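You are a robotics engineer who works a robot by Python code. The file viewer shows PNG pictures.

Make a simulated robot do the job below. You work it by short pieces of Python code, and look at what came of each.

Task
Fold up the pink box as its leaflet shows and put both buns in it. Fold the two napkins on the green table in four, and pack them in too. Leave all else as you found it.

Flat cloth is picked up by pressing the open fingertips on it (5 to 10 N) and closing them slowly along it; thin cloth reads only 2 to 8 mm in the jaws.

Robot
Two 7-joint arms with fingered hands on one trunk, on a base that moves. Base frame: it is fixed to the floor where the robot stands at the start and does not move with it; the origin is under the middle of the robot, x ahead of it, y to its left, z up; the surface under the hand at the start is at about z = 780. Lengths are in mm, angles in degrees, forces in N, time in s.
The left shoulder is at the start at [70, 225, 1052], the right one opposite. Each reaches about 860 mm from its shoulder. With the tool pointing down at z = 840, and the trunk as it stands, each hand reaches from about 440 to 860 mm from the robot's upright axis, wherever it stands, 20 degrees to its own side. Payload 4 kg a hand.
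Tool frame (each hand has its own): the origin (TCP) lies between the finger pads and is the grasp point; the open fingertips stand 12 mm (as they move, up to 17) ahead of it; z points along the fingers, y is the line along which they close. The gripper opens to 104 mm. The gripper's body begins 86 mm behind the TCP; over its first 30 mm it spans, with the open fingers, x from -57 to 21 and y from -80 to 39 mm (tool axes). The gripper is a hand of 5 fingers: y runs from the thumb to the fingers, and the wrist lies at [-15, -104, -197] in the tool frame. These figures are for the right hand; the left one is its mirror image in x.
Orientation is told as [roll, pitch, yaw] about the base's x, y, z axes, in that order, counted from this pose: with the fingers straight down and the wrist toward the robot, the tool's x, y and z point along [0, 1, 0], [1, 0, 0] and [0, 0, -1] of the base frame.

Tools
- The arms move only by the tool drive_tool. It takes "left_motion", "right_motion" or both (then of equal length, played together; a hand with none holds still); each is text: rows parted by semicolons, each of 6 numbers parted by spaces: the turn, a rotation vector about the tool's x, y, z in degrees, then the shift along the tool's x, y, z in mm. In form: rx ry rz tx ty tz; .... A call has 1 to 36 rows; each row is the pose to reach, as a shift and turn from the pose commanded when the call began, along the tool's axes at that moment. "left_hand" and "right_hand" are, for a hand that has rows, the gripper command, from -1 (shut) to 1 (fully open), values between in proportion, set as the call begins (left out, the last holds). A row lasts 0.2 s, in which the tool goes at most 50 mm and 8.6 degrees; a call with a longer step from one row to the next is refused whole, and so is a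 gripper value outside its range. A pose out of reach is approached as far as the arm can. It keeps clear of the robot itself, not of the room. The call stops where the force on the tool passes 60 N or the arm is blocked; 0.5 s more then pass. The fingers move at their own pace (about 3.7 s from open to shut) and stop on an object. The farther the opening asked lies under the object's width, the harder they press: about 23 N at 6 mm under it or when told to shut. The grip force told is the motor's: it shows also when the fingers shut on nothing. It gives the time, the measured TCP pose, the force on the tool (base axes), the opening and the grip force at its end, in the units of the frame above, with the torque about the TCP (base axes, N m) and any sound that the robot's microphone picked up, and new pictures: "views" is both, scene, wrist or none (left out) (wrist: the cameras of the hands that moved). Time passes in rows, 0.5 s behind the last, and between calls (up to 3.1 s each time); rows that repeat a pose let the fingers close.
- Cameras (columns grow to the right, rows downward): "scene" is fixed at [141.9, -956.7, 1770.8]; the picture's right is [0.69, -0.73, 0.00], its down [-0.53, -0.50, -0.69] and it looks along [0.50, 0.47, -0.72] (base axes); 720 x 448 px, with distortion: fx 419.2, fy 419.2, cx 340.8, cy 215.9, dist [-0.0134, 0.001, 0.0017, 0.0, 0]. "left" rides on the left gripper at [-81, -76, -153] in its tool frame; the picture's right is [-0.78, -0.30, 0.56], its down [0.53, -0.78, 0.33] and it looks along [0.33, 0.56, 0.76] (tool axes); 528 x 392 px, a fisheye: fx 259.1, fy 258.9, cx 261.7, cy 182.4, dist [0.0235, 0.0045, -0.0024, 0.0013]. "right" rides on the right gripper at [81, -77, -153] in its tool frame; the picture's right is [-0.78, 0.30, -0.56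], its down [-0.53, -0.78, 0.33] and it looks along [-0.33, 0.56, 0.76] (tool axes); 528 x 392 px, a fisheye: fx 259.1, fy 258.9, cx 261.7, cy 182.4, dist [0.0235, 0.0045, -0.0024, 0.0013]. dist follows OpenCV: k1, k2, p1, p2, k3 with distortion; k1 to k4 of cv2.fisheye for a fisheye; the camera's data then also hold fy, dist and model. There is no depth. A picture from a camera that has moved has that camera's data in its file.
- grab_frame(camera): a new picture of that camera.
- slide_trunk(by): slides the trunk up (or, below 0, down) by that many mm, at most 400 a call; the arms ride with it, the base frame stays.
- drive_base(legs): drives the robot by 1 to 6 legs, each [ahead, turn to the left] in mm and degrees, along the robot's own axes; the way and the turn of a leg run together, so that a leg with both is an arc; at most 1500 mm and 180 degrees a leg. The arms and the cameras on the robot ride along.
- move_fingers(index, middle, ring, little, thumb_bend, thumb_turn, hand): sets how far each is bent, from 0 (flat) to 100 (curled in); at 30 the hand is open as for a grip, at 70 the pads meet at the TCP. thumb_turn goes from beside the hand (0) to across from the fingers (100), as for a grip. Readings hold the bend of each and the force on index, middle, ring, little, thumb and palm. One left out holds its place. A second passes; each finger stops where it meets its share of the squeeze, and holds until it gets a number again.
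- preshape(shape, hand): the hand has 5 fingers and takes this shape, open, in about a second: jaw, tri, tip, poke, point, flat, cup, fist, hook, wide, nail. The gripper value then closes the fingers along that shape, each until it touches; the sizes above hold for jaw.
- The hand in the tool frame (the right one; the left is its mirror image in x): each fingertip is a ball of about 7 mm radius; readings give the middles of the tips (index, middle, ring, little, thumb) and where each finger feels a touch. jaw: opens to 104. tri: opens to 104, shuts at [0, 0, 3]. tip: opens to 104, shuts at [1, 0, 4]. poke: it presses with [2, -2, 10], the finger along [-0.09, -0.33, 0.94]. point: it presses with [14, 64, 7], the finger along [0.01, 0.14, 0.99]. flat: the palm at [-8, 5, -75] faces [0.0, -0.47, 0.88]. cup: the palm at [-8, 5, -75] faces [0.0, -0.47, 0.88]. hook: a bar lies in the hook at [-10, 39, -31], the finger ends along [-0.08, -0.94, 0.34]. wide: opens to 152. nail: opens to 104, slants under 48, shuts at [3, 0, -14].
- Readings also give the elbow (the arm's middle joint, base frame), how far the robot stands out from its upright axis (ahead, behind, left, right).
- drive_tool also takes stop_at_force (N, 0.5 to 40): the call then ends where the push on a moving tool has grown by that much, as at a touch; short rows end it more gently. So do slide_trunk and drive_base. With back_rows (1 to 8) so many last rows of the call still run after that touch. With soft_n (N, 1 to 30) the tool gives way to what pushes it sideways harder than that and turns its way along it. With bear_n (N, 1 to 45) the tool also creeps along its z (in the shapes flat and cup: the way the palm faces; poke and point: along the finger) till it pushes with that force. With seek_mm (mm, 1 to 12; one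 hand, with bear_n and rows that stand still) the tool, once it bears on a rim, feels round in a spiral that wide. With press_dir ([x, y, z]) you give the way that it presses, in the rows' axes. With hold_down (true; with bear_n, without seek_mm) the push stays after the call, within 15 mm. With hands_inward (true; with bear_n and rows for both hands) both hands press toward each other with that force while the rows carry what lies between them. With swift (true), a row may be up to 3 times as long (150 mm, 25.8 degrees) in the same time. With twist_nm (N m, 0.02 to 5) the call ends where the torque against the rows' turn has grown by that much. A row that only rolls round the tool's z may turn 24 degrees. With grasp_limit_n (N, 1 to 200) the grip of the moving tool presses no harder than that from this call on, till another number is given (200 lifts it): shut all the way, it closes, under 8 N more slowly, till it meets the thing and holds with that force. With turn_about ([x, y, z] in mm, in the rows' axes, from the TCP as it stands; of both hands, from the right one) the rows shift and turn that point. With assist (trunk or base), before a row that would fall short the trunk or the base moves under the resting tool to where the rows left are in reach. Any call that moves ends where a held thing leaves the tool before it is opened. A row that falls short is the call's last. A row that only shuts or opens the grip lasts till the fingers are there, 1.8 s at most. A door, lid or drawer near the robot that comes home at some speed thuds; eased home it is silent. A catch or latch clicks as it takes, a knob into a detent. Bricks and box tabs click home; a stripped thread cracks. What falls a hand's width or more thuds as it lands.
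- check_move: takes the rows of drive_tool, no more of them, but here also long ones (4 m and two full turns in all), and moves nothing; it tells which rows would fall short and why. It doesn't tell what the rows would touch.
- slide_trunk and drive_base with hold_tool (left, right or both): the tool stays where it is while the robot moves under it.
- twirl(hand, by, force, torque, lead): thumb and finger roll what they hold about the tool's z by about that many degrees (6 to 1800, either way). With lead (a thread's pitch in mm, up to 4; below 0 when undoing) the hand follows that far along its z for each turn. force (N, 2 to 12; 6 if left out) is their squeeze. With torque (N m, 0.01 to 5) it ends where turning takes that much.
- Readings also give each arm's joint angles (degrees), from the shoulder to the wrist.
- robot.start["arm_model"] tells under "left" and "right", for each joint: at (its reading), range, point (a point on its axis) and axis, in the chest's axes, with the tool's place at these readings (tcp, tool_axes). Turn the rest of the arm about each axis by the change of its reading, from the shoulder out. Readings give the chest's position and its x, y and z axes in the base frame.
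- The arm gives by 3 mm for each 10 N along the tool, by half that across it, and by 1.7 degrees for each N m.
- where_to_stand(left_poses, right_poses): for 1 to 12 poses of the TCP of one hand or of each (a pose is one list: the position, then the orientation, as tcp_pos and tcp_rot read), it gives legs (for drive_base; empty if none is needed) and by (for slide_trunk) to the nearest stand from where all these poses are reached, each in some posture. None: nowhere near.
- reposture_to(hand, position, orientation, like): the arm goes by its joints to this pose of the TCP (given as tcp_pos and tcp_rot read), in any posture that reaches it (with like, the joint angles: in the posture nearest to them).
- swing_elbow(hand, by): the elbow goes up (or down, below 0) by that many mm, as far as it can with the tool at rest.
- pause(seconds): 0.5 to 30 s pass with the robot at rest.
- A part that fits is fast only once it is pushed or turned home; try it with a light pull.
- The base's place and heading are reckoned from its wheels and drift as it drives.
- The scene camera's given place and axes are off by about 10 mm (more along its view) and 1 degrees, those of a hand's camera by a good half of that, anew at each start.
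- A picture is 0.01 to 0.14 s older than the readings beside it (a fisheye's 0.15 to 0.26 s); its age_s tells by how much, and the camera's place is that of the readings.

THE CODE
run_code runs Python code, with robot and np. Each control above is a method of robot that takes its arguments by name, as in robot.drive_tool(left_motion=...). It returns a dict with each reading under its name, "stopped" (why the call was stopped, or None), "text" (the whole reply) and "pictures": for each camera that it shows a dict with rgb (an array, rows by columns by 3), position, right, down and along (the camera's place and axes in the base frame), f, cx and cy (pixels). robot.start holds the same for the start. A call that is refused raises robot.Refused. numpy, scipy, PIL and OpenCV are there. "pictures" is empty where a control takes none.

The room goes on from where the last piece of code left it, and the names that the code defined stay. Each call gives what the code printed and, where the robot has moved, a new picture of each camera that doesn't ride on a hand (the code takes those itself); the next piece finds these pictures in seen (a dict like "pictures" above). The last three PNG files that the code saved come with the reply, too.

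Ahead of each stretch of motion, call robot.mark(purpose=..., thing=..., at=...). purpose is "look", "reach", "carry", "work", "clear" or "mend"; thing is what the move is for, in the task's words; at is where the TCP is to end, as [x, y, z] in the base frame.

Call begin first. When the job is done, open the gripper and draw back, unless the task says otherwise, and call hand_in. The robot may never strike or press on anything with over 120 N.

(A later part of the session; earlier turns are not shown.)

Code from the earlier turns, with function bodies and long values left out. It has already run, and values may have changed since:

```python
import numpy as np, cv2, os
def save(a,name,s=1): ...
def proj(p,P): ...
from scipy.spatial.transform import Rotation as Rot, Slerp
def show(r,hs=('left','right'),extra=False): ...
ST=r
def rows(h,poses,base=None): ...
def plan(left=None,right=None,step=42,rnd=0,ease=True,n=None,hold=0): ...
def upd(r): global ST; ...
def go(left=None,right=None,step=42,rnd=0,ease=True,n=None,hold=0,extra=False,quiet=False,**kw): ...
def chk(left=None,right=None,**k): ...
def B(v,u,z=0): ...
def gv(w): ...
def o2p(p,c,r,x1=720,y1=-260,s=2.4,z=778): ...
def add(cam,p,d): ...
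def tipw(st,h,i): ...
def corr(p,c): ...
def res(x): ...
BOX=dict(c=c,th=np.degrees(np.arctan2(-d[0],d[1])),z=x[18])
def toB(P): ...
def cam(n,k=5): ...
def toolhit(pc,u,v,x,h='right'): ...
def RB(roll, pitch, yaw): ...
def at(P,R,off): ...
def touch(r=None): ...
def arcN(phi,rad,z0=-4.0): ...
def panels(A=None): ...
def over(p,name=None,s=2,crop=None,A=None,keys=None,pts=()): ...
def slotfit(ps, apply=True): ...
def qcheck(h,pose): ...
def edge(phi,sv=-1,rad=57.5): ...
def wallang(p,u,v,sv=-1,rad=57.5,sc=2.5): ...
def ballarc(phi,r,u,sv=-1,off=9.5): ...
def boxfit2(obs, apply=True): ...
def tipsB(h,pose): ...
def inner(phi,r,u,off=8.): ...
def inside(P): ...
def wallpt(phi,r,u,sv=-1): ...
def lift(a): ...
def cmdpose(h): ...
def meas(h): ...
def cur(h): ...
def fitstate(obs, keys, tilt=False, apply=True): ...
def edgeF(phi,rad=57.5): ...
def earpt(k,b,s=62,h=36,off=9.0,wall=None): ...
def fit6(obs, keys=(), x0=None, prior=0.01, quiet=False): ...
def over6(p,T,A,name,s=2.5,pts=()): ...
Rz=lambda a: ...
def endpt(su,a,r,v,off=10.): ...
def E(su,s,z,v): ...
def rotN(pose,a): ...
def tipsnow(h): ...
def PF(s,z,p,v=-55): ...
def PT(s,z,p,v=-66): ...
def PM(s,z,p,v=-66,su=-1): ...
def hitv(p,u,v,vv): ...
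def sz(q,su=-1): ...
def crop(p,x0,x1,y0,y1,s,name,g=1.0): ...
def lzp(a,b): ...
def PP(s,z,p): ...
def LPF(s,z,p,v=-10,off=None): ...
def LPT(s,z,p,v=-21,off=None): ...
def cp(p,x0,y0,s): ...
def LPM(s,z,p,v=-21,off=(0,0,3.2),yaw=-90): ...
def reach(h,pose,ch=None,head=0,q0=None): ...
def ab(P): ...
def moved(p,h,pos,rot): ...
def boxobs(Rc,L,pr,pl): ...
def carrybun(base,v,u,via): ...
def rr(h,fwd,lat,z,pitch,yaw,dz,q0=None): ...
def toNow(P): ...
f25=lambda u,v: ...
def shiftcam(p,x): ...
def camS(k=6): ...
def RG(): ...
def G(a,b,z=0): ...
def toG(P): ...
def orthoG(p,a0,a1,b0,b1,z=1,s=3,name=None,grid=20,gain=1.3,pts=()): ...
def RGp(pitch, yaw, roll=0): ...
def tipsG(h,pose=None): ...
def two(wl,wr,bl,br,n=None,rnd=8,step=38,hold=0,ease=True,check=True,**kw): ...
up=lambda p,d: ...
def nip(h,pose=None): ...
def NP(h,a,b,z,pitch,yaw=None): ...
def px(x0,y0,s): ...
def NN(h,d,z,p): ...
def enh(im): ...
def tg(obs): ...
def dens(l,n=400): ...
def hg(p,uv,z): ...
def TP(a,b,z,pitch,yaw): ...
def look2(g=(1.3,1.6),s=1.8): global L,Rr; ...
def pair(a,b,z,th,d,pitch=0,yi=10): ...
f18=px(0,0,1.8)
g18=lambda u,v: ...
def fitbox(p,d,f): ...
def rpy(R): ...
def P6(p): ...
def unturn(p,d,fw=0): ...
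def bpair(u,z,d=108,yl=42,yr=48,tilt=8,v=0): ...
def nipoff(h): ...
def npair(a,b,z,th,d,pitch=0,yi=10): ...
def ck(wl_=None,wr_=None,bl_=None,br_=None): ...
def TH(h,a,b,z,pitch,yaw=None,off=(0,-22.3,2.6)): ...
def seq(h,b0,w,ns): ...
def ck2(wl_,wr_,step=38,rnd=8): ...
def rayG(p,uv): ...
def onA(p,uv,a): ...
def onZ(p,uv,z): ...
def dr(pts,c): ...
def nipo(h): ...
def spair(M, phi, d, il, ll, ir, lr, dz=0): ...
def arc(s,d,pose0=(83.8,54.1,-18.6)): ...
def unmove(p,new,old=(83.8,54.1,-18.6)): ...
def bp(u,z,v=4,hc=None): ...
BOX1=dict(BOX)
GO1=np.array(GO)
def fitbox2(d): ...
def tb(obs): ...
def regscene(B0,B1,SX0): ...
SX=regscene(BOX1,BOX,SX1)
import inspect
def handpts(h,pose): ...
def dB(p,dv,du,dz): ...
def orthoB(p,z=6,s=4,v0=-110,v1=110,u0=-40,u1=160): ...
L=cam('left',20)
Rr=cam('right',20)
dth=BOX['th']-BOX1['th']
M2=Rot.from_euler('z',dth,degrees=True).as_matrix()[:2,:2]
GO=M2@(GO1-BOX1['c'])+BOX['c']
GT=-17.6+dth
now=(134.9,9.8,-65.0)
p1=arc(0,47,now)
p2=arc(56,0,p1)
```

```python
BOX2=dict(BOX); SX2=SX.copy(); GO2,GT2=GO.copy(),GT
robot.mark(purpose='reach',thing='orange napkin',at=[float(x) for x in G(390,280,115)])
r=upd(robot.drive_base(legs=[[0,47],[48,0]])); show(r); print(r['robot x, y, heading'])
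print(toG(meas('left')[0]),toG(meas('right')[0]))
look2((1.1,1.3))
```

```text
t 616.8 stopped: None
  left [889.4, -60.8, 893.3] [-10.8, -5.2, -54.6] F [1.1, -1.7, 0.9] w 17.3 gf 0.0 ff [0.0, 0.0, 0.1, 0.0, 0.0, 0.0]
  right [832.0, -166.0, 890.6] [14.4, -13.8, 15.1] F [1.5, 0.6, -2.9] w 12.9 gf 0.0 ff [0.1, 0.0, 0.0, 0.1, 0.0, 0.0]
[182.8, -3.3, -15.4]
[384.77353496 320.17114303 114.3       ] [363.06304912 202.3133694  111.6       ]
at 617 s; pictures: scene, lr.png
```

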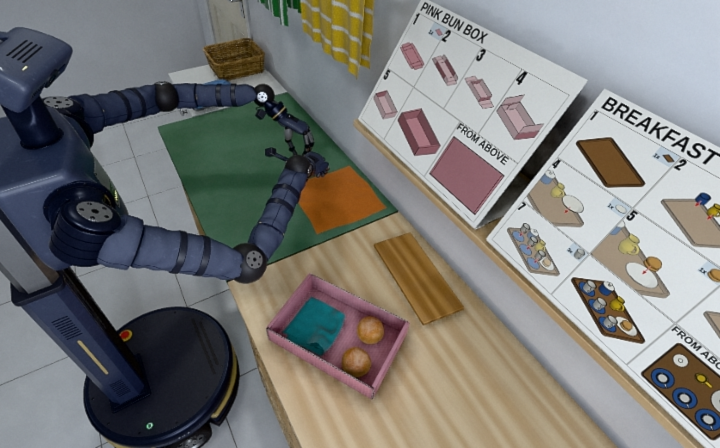

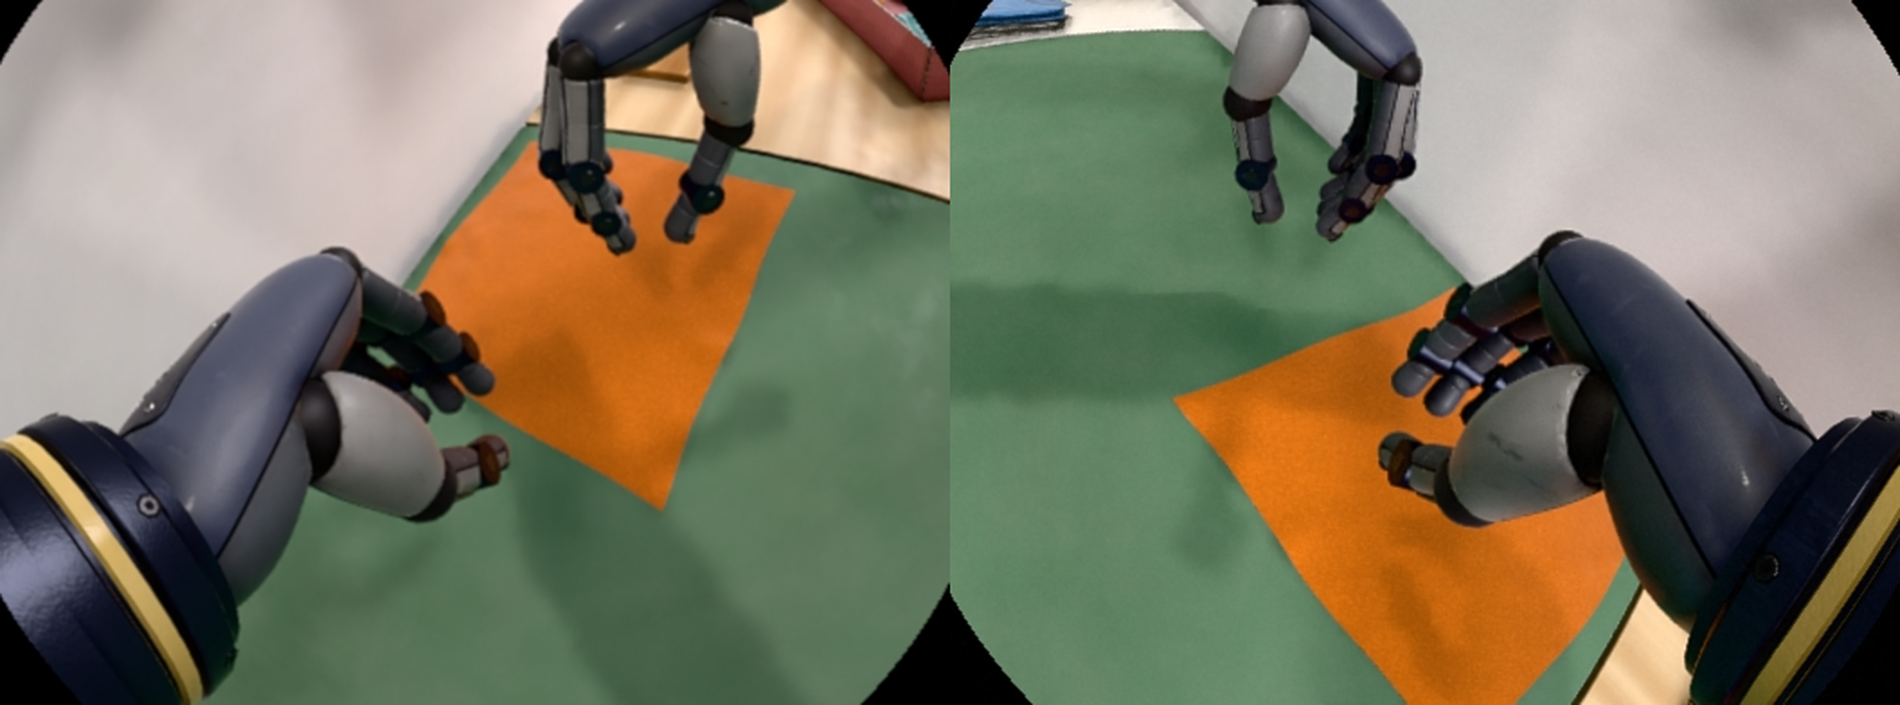

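```python
L0o,R0o=L,Rr
for n,p,f,uvs in [('L',L,f18,[(664,511),(796,190),(529,141)]),('R',Rr,g18,[(1173,399),(1459,285)])]:
    print(n,[hg(p,f(*uv),3) for uv in uvs])
print(tg([(L,*f18(664,511)),(Rr,*g18(1173,399))]))
i1=orthoG(L,280,620,-20,340,z=3,s=2.4,gain=1.2); i2=orthoG(Rr,280,620,-20,340,z=3,s=2.4,gain=1.3)
save(np.hstack([i1,i2]),'a.png',1)
```

```text
L [[312.6, 306.0], [312.8, 48.0], [576.4, 45.1]]
R [[311.6, 306.0], [585.7, 303.9]]
(array([312.2, 306.1,   2.7]), array([0.5, 0.5]))
at 617 s; pictures: a.png
```

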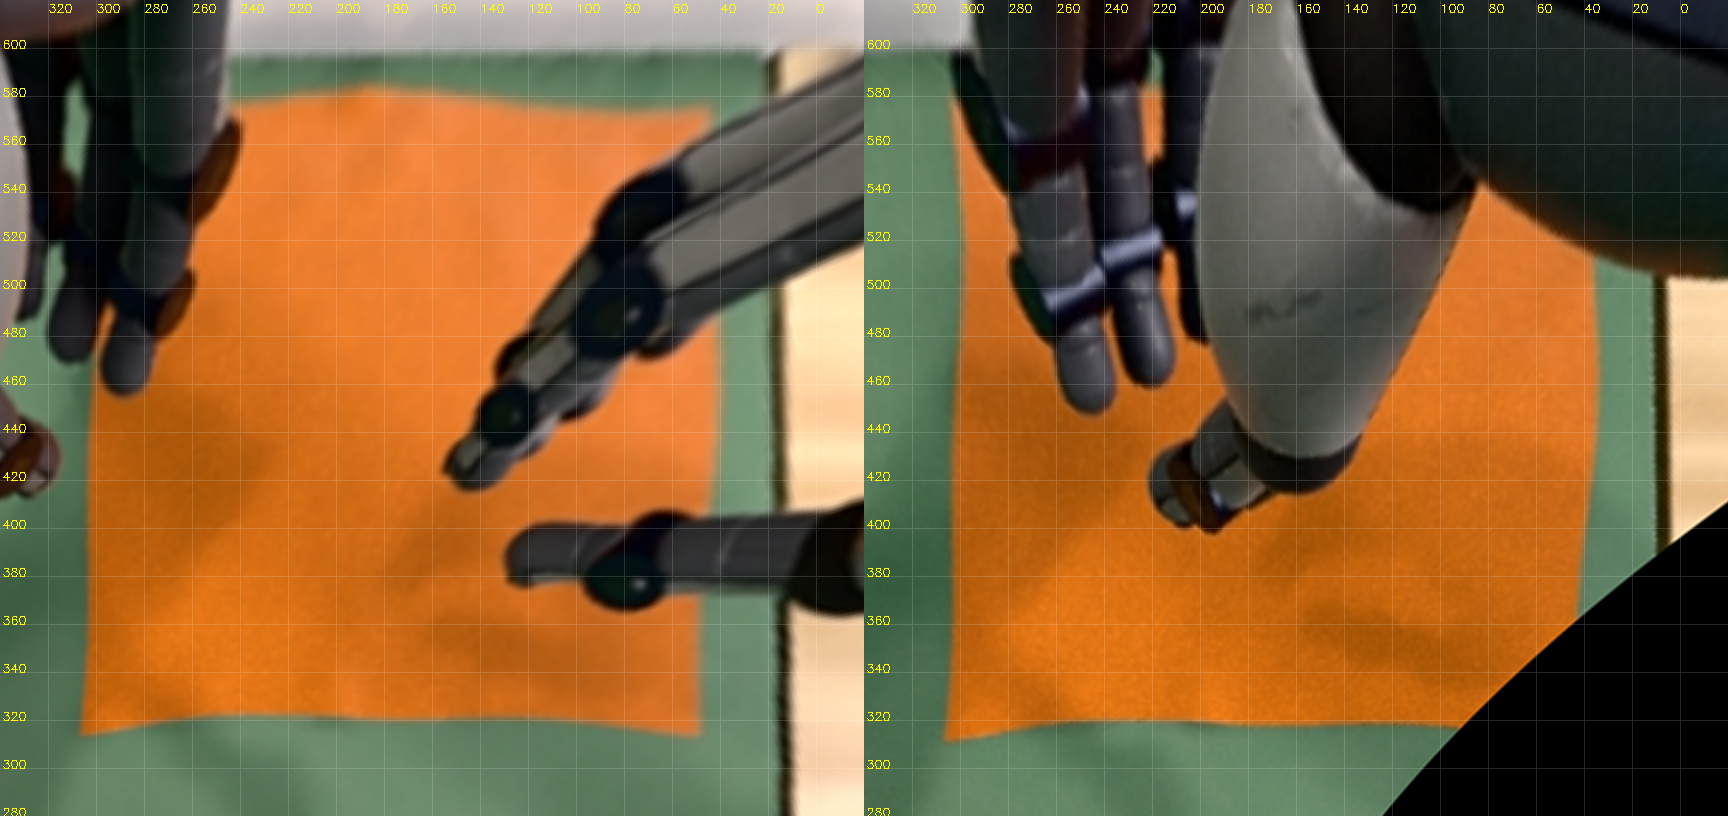

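```python
PNL=G(312.2,306.1); GT=GT+0.7; GO=PNL[:2]-(RG()@np.array([314.5,301,0]))[:2]
print(GO,GT,toG([182.8,-3.3,0]))
bl,br=cur('left'),cur('right')
wl=[TP(430,282,95,0,-15),TP(448,274,55,0,-10)]; wr=[TP(420,85,95,0,14),TP(444,53,55,0,10)]
robot.mark(purpose='reach',thing='orange napkin',at=[float(x) for x in wl[-1][0]])
r=two(wl,wr,bl,br,rnd=15,step=28,left_hand=gv(38),right_hand=gv(38))
look2((1.1,1.3))
i1=orthoG(L,280,620,-20,340,z=3,s=2.4,gain=1.2); i2=orthoG(Rr,280,620,-20,340,z=3,s=2.4,gain=1.3)
save(np.hstack([i1,i2]),'a.png',1)
```

```text
[ 425.66760433 -244.15307651] -17.480689275939998 [-304.00004598  156.77643235 -779.        ]
t 619.3 stopped: None
  left [934.4, -117.4, 834.3] [-0.1, 0.1, -27.5] F [-0.2, -1.2, 2.7] w 38.1 gf 0.2 ff [0.0, 0.0, 0.0, 0.1, 0.1, 0.0]
    tips [[-6.6, 25.8, 4.3], [10.2, 26.5, 2.0], [26.8, 26.4, -0.7], [42.5, 29.2, -11.9], [0.3, -27.5, 3.1]] bend [55.0, 56.0, 56.0, 55.0, 55.0, 100.0] q [74.9, 11.9, -85.5, 43.4, 62.4, -46.1, 27.8] elb [628.0, 155.0, 1089.0]
  right [864.2, -326.4, 835.0] [0.1, 0.0, -7.3] F [-1.4, 1.1, 0.8] w 36.0 gf 0.0 ff [0.0, 0.0, 0.0, 0.0, 0.0, 0.0]
    tips [[5.4, 25.4, 4.0], [-11.2, 26.2, 3.5], [-28.2, 27.2, -0.1], [-42.5, 27.4, -12.9], [0.1, -27.2, 2.8]] bend [55.0, 55.0, 55.0, 56.0, 56.0, 100.0] q [61.5, 14.2, -53.9, 52.5, 37.5, -58.5, 23.5] elb [452.0, -381.0, 1028.0]
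  > left joints allow a turn about the tool's z of: [30.0, -50.0]
  > right joints allow a turn about the tool's z of: [60.0, -40.0]
at 619 s; pictures: scene, lr.png, a.png
```

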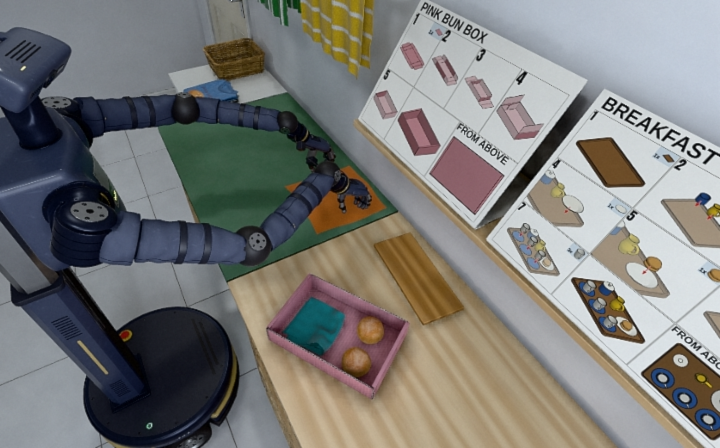

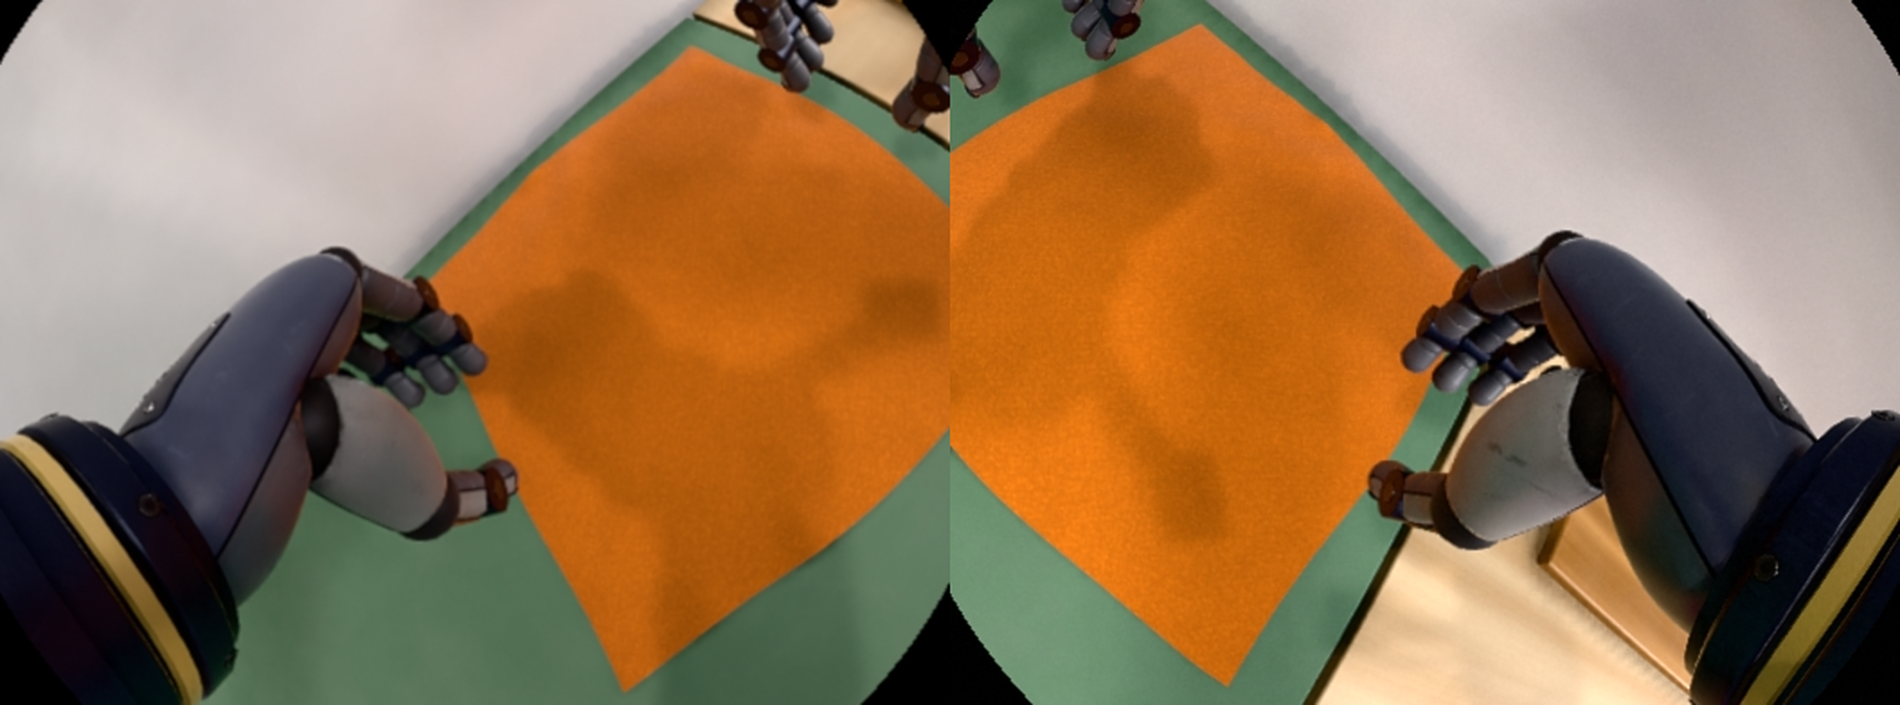

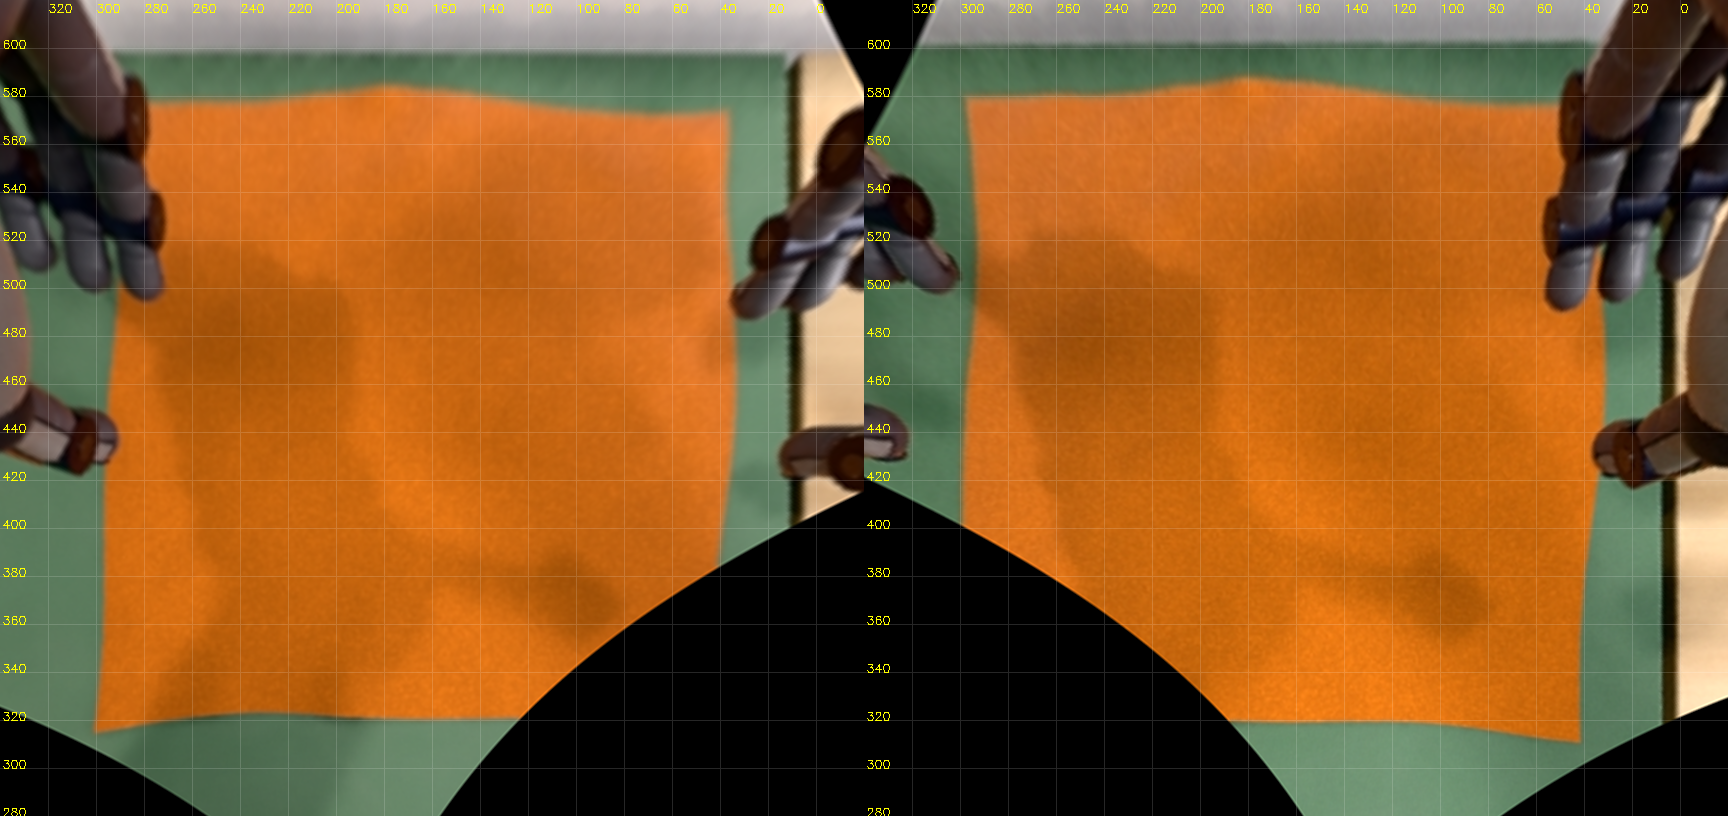

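```python
bl,br=wl[-1],wr[-1]
wl=[TP(448,274,16,0,-10)]; wr=[TP(444,54.5,16,0,10)]
robot.mark(purpose='reach',thing='orange napkin',at=[float(x) for x in wl[-1][0]])
r=two(wl,wr,bl,br,n=4,rnd=0)
st=lambda n:'; '.join(['0 0 0 0 0 0']*n)
robot.mark(purpose='work',thing='orange napkin',at=[float(x) for x in G(448,274,12)])
r=upd(robot.drive_tool(left_motion=st(5),right_motion=st(5),bear_n=7)); show(r,extra=True)
for h in ('left','right'): print(toG(meas(h)[0]).round(1),tipsG(h).tolist())
```

```text
t 620.6 stopped: None
  left [933.9, -117.5, 795.4] [-0.1, 0.1, -27.5] F [1.1, -2.3, 2.8] w 38.1 gf 0.2 ff [0.0, 0.1, 0.1, 0.0, 0.1, 0.0]
    tips [[-6.6, 25.8, 4.3], [10.2, 26.5, 2.0], [26.8, 26.4, -0.7], [42.5, 29.2, -11.9], [0.3, -27.5, 3.1]] bend [55.0, 56.0, 56.0, 55.0, 55.0, 100.0] q [71.3, 9.0, -85.0, 37.3, 61.9, -41.9, 25.1] elb [620.0, 141.0, 1069.0]
  right [865.2, -325.0, 795.9] [0.1, 0.0, -7.3] F [-0.3, 2.0, -0.6] w 36.0 gf 0.1 ff [0.1, 0.0, 0.1, 0.0, 0.0, 0.1]
    tips [[5.4, 25.4, 4.0], [-11.2, 26.2, 3.5], [-28.2, 27.2, -0.1], [-42.5, 27.4, -12.9], [0.1, -27.2, 2.8]] bend [55.0, 55.0, 55.0, 56.0, 56.0, 100.0] q [59.4, 12.0, -54.1, 46.9, 36.4, -53.1, 22.3] elb [452.0, -368.0, 1017.0]
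  > left joints allow a turn about the tool's z of: [10.0, -40.0]
  > right joints allow a turn about the tool's z of: [50.0, -30.0]
t 622.1 stopped: None
  left [933.6, -117.6, 792.3] [-0.1, -0.1, -27.5] F [1.5, -2.7, 5.8] w 38.4 gf 0.0 ff [0.1, 0.1, 0.0, 0.0, 0.0, 0.1]
    tips [[-6.6, 25.8, 4.3], [10.2, 26.5, 2.0], [26.8, 26.4, -0.7], [42.5, 29.2, -11.9], [0.3, -27.5, 3.1]] bend [56.0, 56.0, 56.0, 55.0, 55.0, 100.0] q [70.9, 8.5, -84.7, 36.1, 62.0, -41.2, 24.5] elb [619.0, 138.0, 1067.0]
  right [865.0, -325.1, 792.8] [0.0, -0.2, -7.3] F [0.1, -1.1, 6.5] w 38.1 gf 0.1 ff [0.7, 0.0, 0.0, 0.0, 0.0, 0.0]
    tips [[5.4, 25.4, 4.0], [-11.2, 26.2, 3.5], [-28.2, 27.2, -0.1], [-42.5, 27.4, -12.9], [-0.8, -26.9, 2.8]] bend [55.0, 56.0, 55.0, 56.0, 55.0, 100.0] q [59.3, 11.6, -54.1, 46.0, 36.1, -52.3, 22.1] elb [453.0, -366.0, 1016.0]
  > left joints allow a turn about the tool's z of: [10.0, -40.0]
  > right joints allow a turn about the tool's z of: [50.0, -30.0]
[446.5 273.3  13.3] [[470.7, 262.3, 9.1], [474.3, 278.7, 11.3], [477.1, 295.1, 14.0], [482.6, 310.1, 25.2], [419.4, 278.4, 10.2]]
[443.4  54.8  13.8] [[467.4, 64.6, 9.9], [471.1, 48.4, 10.4], [475.1, 31.8, 14.0], [477.8, 17.8, 26.8], [417.0, 49.2, 10.9]]
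at 622 s; pictures: scene
```

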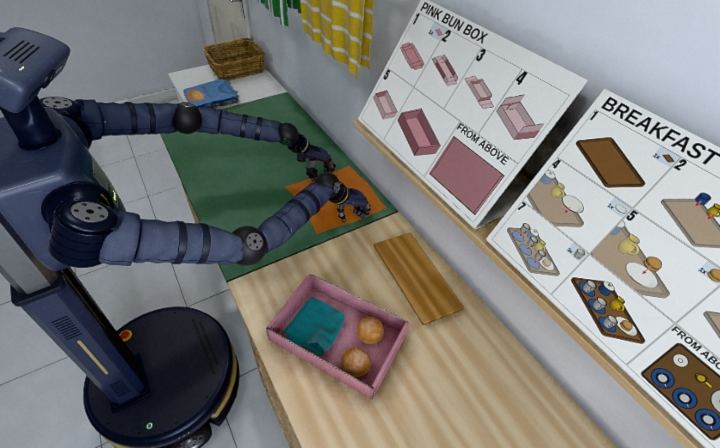

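```python
rw='; '.join(['%.2f 0 0 0 0 0'%x for x in (-0.7,-1.4,-1.4,-1.4,-1.4)])
r=upd(robot.drive_tool(left_motion=rw,right_motion=rw,bear_n=9)); show(r)
for h in ('left','right'): print(toG(meas(h)[0]).round(1),tipsG(h).tolist())
ok=all(abs(tipsG(h)[4][2]-tipsG(h)[0][2])<0.9 for h in ('left','right'))
if ok:
    r=upd(robot.drive_tool(left_motion=st(9),right_motion=st(9),bear_n=9,left_hand=-1,right_hand=-1,grasp_limit_n=15)); show(r,extra=True)
    for h in ('left','right'): print(toG(meas(h)[0]).round(1),tipsG(h).tolist())
look2((1.1,1.3))
```

```text
t 623.4 stopped: None
  left [933.2, -117.1, 792.9] [-0.1, -1.3, -27.5] F [-0.6, -1.9, 10.3] w 38.8 gf 0.0 ff [0.1, 0.0, 0.0, 0.1, 0.4, 0.1]
  right [864.2, -325.0, 793.6] [0.1, -1.6, -7.2] F [-0.7, -1.9, 8.3] w 37.1 gf 0.0 ff [0.0, 0.0, 0.0, 0.0, 0.3, 0.0]
  > left joints allow a turn about the tool's z of: [10.0, -40.0]
  > right joints allow a turn about the tool's z of: [50.0, -40.0]
[445.9 273.6  13.9] [[470.3, 262.6, 10.2], [473.8, 279.1, 12.5], [476.6, 295.4, 15.2], [481.8, 310.5, 26.4], [419.0, 278.7, 10.2]]
[442.6  54.6  14.6] [[466.7, 64.5, 11.3], [470.4, 48.3, 11.8], [474.3, 31.7, 15.4], [476.8, 17.6, 28.2], [417.0, 50.1, 11.2]]
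t 627.5 stopped: None
  left [932.0, -116.2, 791.4] [-0.1, -1.4, -27.6] F [-2.2, -0.5, 8.0] w 0.0 gf 14.9 ff [0.0, 0.1, 0.1, 0.0, 0.0, 0.1]
    tips [[-9.5, -0.8, 3.5], [11.6, -3.2, 1.7], [28.3, -0.5, 0.0], [43.0, 1.6, -12.3], [-0.9, -7.5, 1.8]] bend [72.0, 73.0, 72.0, 72.0, 68.0, 100.0] q [70.4, 9.5, -85.0, 37.9, 60.1, -40.1, 26.5] elb [619.0, 144.0, 1064.0]
  right [863.6, -323.2, 791.8] [0.3, -1.7, -7.2] F [-5.3, 2.5, 10.3] w 0.0 gf 14.2 ff [0.0, 0.0, 0.0, 0.1, 0.1, 0.1]
    tips [[3.4, -2.9, 1.2], [-9.7, -4.2, 2.5], [-27.1, 0.2, 0.3], [-43.4, 1.2, -11.9], [-0.9, -11.2, 1.4]] bend [72.0, 73.0, 72.0, 72.0, 65.0, 100.0] q [58.2, 12.2, -54.0, 47.4, 35.1, -50.9, 23.1] elb [449.0, -368.0, 1010.9]
  > left joints allow a turn about the tool's z of: [10.0, -40.0]
  > right joints allow a turn about the tool's z of: [50.0, -30.0]
[444.5 274.1  12.4] [[442.1, 264.9, 8.9], [443.4, 286.1, 10.6], [449.0, 302.1, 12.3], [453.4, 316.3, 24.7], [437.0, 274.6, 10.4]]
[441.5  56.2  12.8] [[438.0, 59.0, 11.5], [439.1, 45.9, 10.1], [446.5, 29.5, 12.4], [450.0, 13.5, 24.5], [430.6, 53.3, 11.1]]
at 628 s; pictures: scene, lr.png
```

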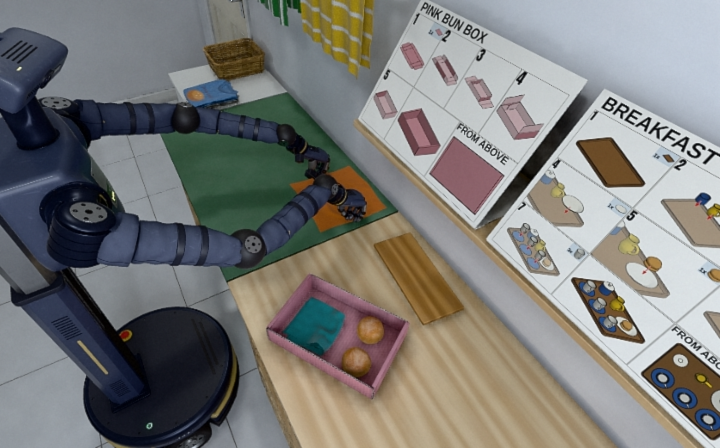

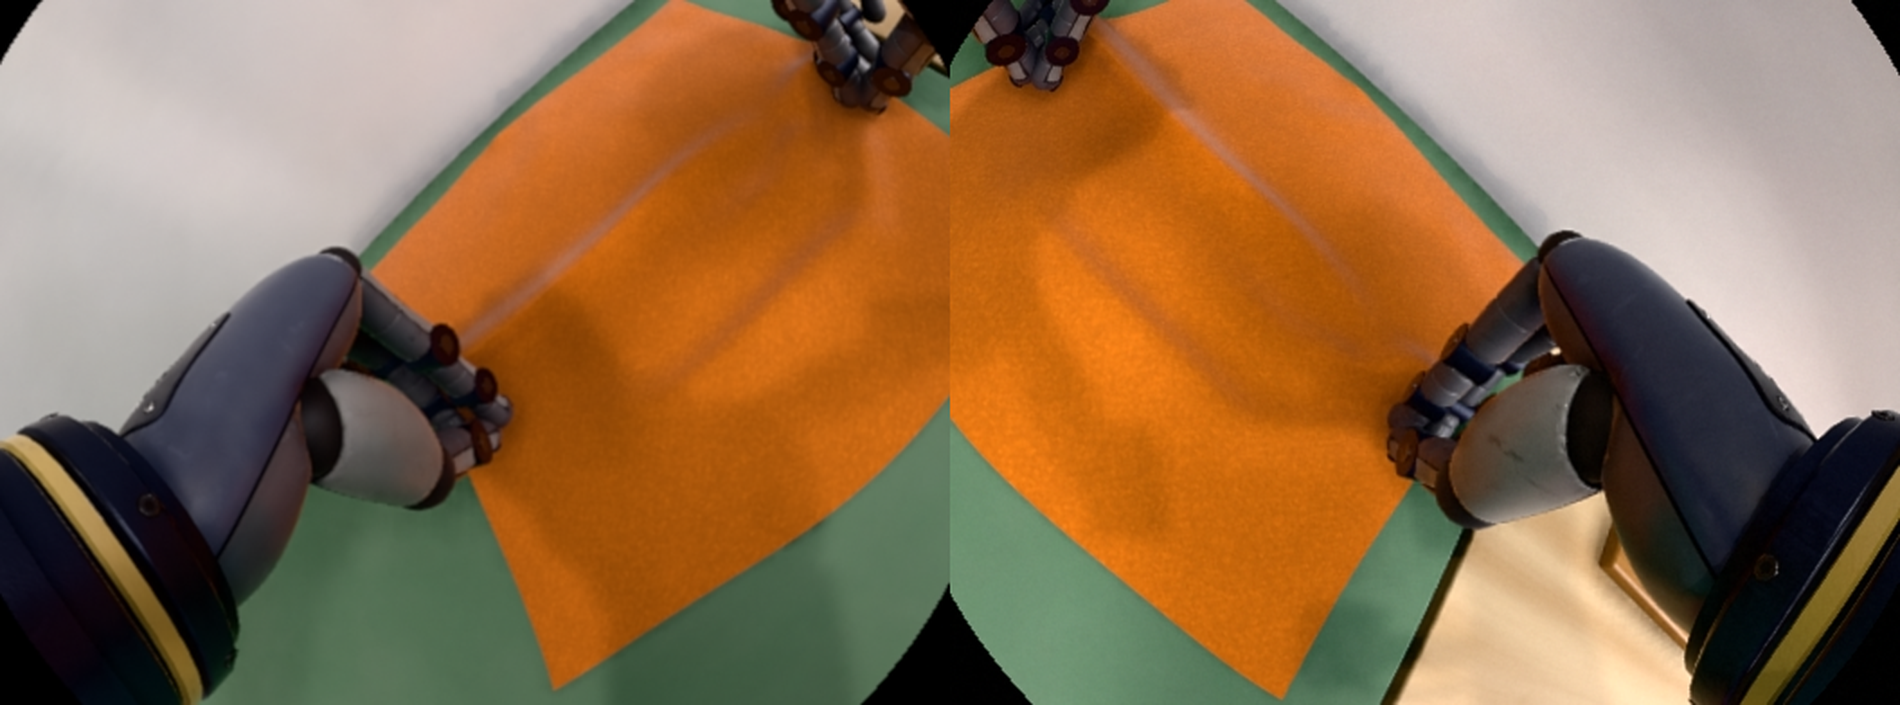

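```python
L=cam('left',12);Rr=cam('right',12)
i1=orthoG(L,280,620,-20,340,z=3,s=2.4,gain=1.2); i2=orthoG(Rr,280,620,-20,340,z=3,s=2.4,gain=1.3)
save(np.hstack([enh(i1),enh(i2)]),'a.png',1)
a=np.clip(L['rgb'][0:100,400:528]*1.8,0,255); b=np.clip(Rr['rgb'][0:100,0:128]*2.0,0,255); save(np.hstack([a,b]),'b.png',7)
a=np.clip(L['rgb'][170:280,210:330]*2.0,0,255); b=np.clip(Rr['rgb'][170:280,200:320]*2.2,0,255); save(np.hstack([a,b]),'c.png',7)
```

```text
at 628 s; pictures: a.png, b.png, c.png
```

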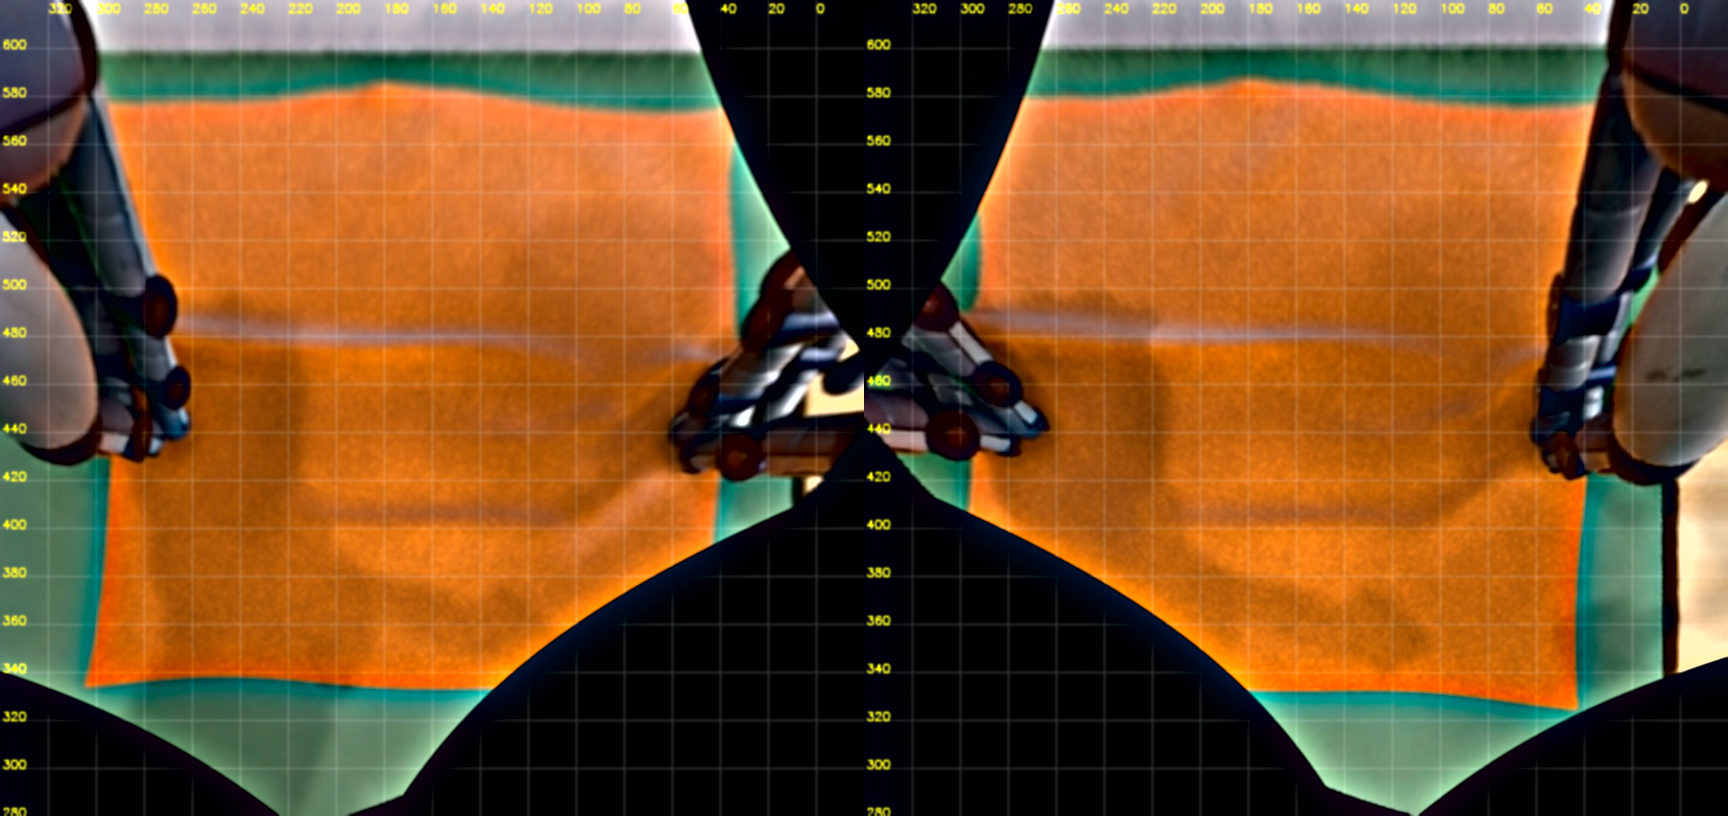

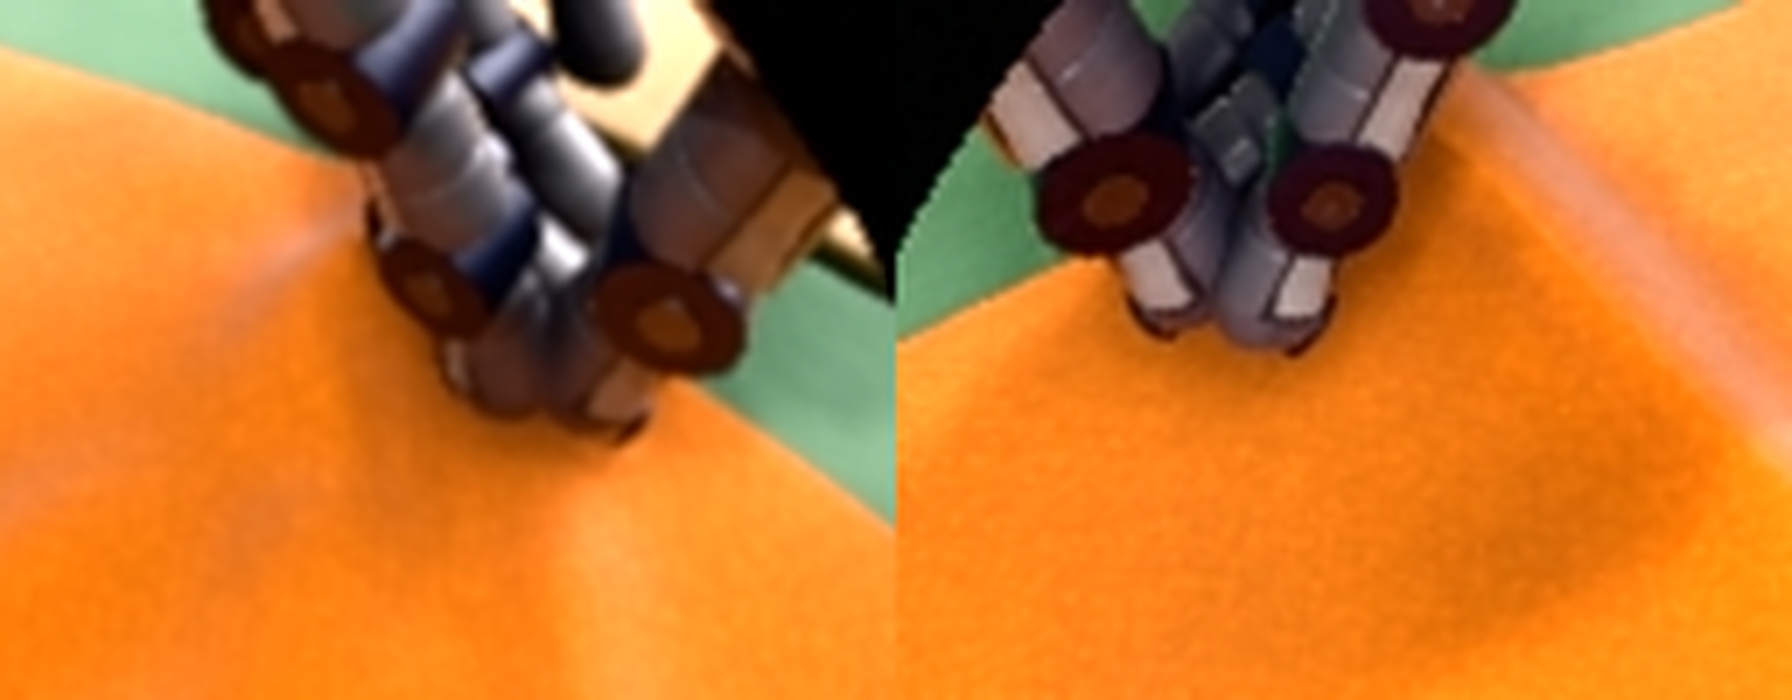

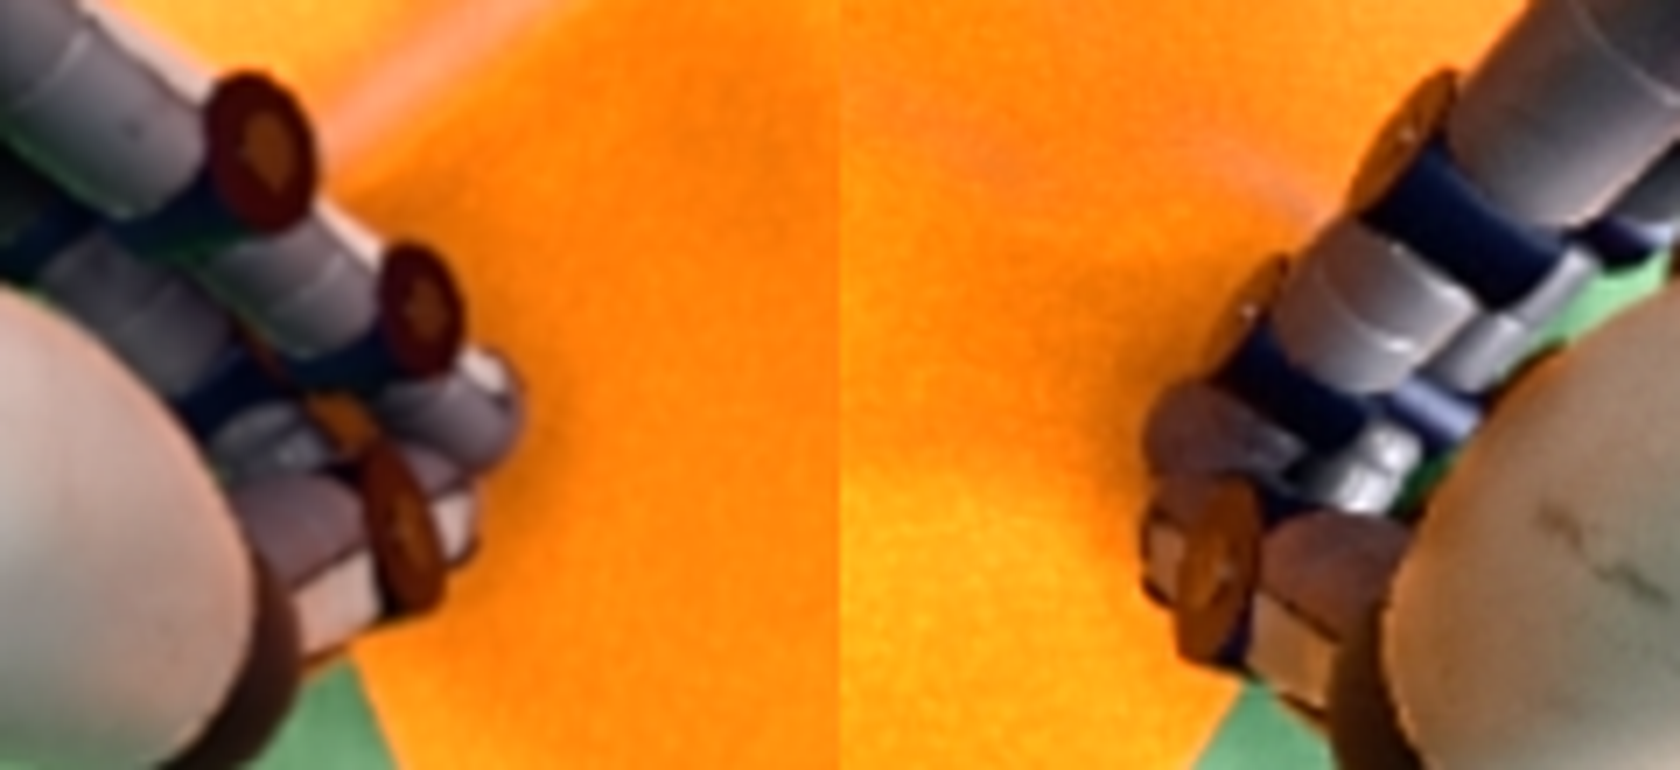

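```python
bl,br=cur('left'),cur('right'); print(toG(bl[0]),toG(br[0]))
wl=[TP(446,274,24,-0.5,-10),TP(450,274,36,0,-10)]; wr=[TP(442,54.5,24,-0.5,10),TP(445,54.5,36,0,10)]
robot.mark(purpose='mend',thing='orange napkin',at=[float(x) for x in G(460,274,38)])
r=two(wl,wr,bl,br,n=3,rnd=0)
bl,br=wl[-1],wr[-1]
wl=[TP(459,274,38,0.3,-10)]; wr=[TP(452,54.5,38,0.3,10)]
r=two(wl,wr,bl,br,n=4,rnd=0,left_hand=gv(30),right_hand=gv(30))
look2((1.1,1.3))
i1=orthoG(L,280,620,-20,340,z=3,s=2.4,gain=1.2); i2=orthoG(Rr,280,620,-20,340,z=3,s=2.4,gain=1.3)
save(np.hstack([enh(i1),enh(i2)]),'a.png',1)
```

```text
[446.98741355 274.29063618   7.58881775] [443.76362012  54.21911435   3.75647665]
t 628.5 stopped: stopped in row 3 (right hand): the held thing left the tool; the commanded pose is now the measured one
  left [937.8, -119.1, 813.2] [1.3, 1.8, -26.5] F [-0.3, -2.9, 0.6] w 0.0 gf 12.4 ff [0.1, 0.1, 0.1, 0.0, 0.1, 0.0]
    tips [[-7.8, -1.4, 2.6], [12.6, -2.3, 2.5], [28.3, -0.5, 0.0], [41.5, 2.2, -12.3], [0.6, -5.8, 0.5]] bend [71.0, 72.0, 72.0, 72.0, 69.0, 100.0] q [73.3, 7.3, -83.9, 35.2, 61.9, -45.9, 24.3] elb [622.0, 130.0, 1080.0]
  right [866.3, -326.6, 814.0] [0.7, 0.0, -6.4] F [0.6, 0.9, -1.4] w 0.0 gf 14.7 ff [0.0, 0.1, 0.0, 0.1, 0.1, 0.0]
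    tips [[2.4, -2.0, 2.3], [-9.7, -4.2, 2.5], [-27.1, 0.2, 0.3], [-41.5, 2.3, -11.9], [-0.9, -11.2, 1.4]] bend [71.0, 73.0, 72.0, 72.0, 65.0, 100.0] q [60.2, 13.0, -52.9, 49.0, 37.7, -55.2, 20.7] elb [452.0, -374.0, 1022.0]
  > left joints allow a turn about the tool's z of: [20.0, -40.0]
  > right joints allow a turn about the tool's z of: [60.0, -40.0]
  > stopped in row 3 (right hand): the held thing left the tool; the commanded pose is now the measured one
t 629.8 stopped: None
  left [945.6, -122.1, 815.2] [1.2, 1.7, -26.6] F [-0.8, -3.0, -0.1] w 28.6 gf 0.0 ff [0.1, 0.1, 0.1, 0.0, 0.1, 0.0]
    tips [[-5.8, 21.9, 3.7], [10.1, 21.5, 3.4], [27.3, 22.4, 0.1], [41.5, 25.1, -13.4], [0.1, -23.6, 3.3]] bend [58.0, 58.0, 59.0, 59.0, 60.0, 100.0] q [73.6, 4.1, -82.5, 28.6, 64.1, -45.0, 19.4] elb [618.0, 112.0, 1082.0]
  right [872.7, -328.3, 816.5] [0.7, 0.0, -6.4] F [-2.2, 1.0, -2.2] w 30.9 gf 0.1 ff [0.1, 0.0, 0.0, 0.1, 0.0, 0.1]
    tips [[6.4, 22.3, 3.5], [-10.7, 22.0, 3.9], [-26.8, 23.1, -0.2], [-41.7, 24.9, -11.8], [-0.1, -23.8, 3.2]] bend [59.0, 58.0, 58.0, 59.0, 58.0, 100.0] q [61.4, 11.7, -52.6, 45.8, 38.4, -54.3, 19.1] elb [458.0, -368.0, 1027.0]
  > left joints allow a turn about the tool's z of: [10.0, -30.0]
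  > right joints allow a turn about the tool's z of: [50.0, -30.0]
at 630 s; pictures: scene, lr.png, a.png
```

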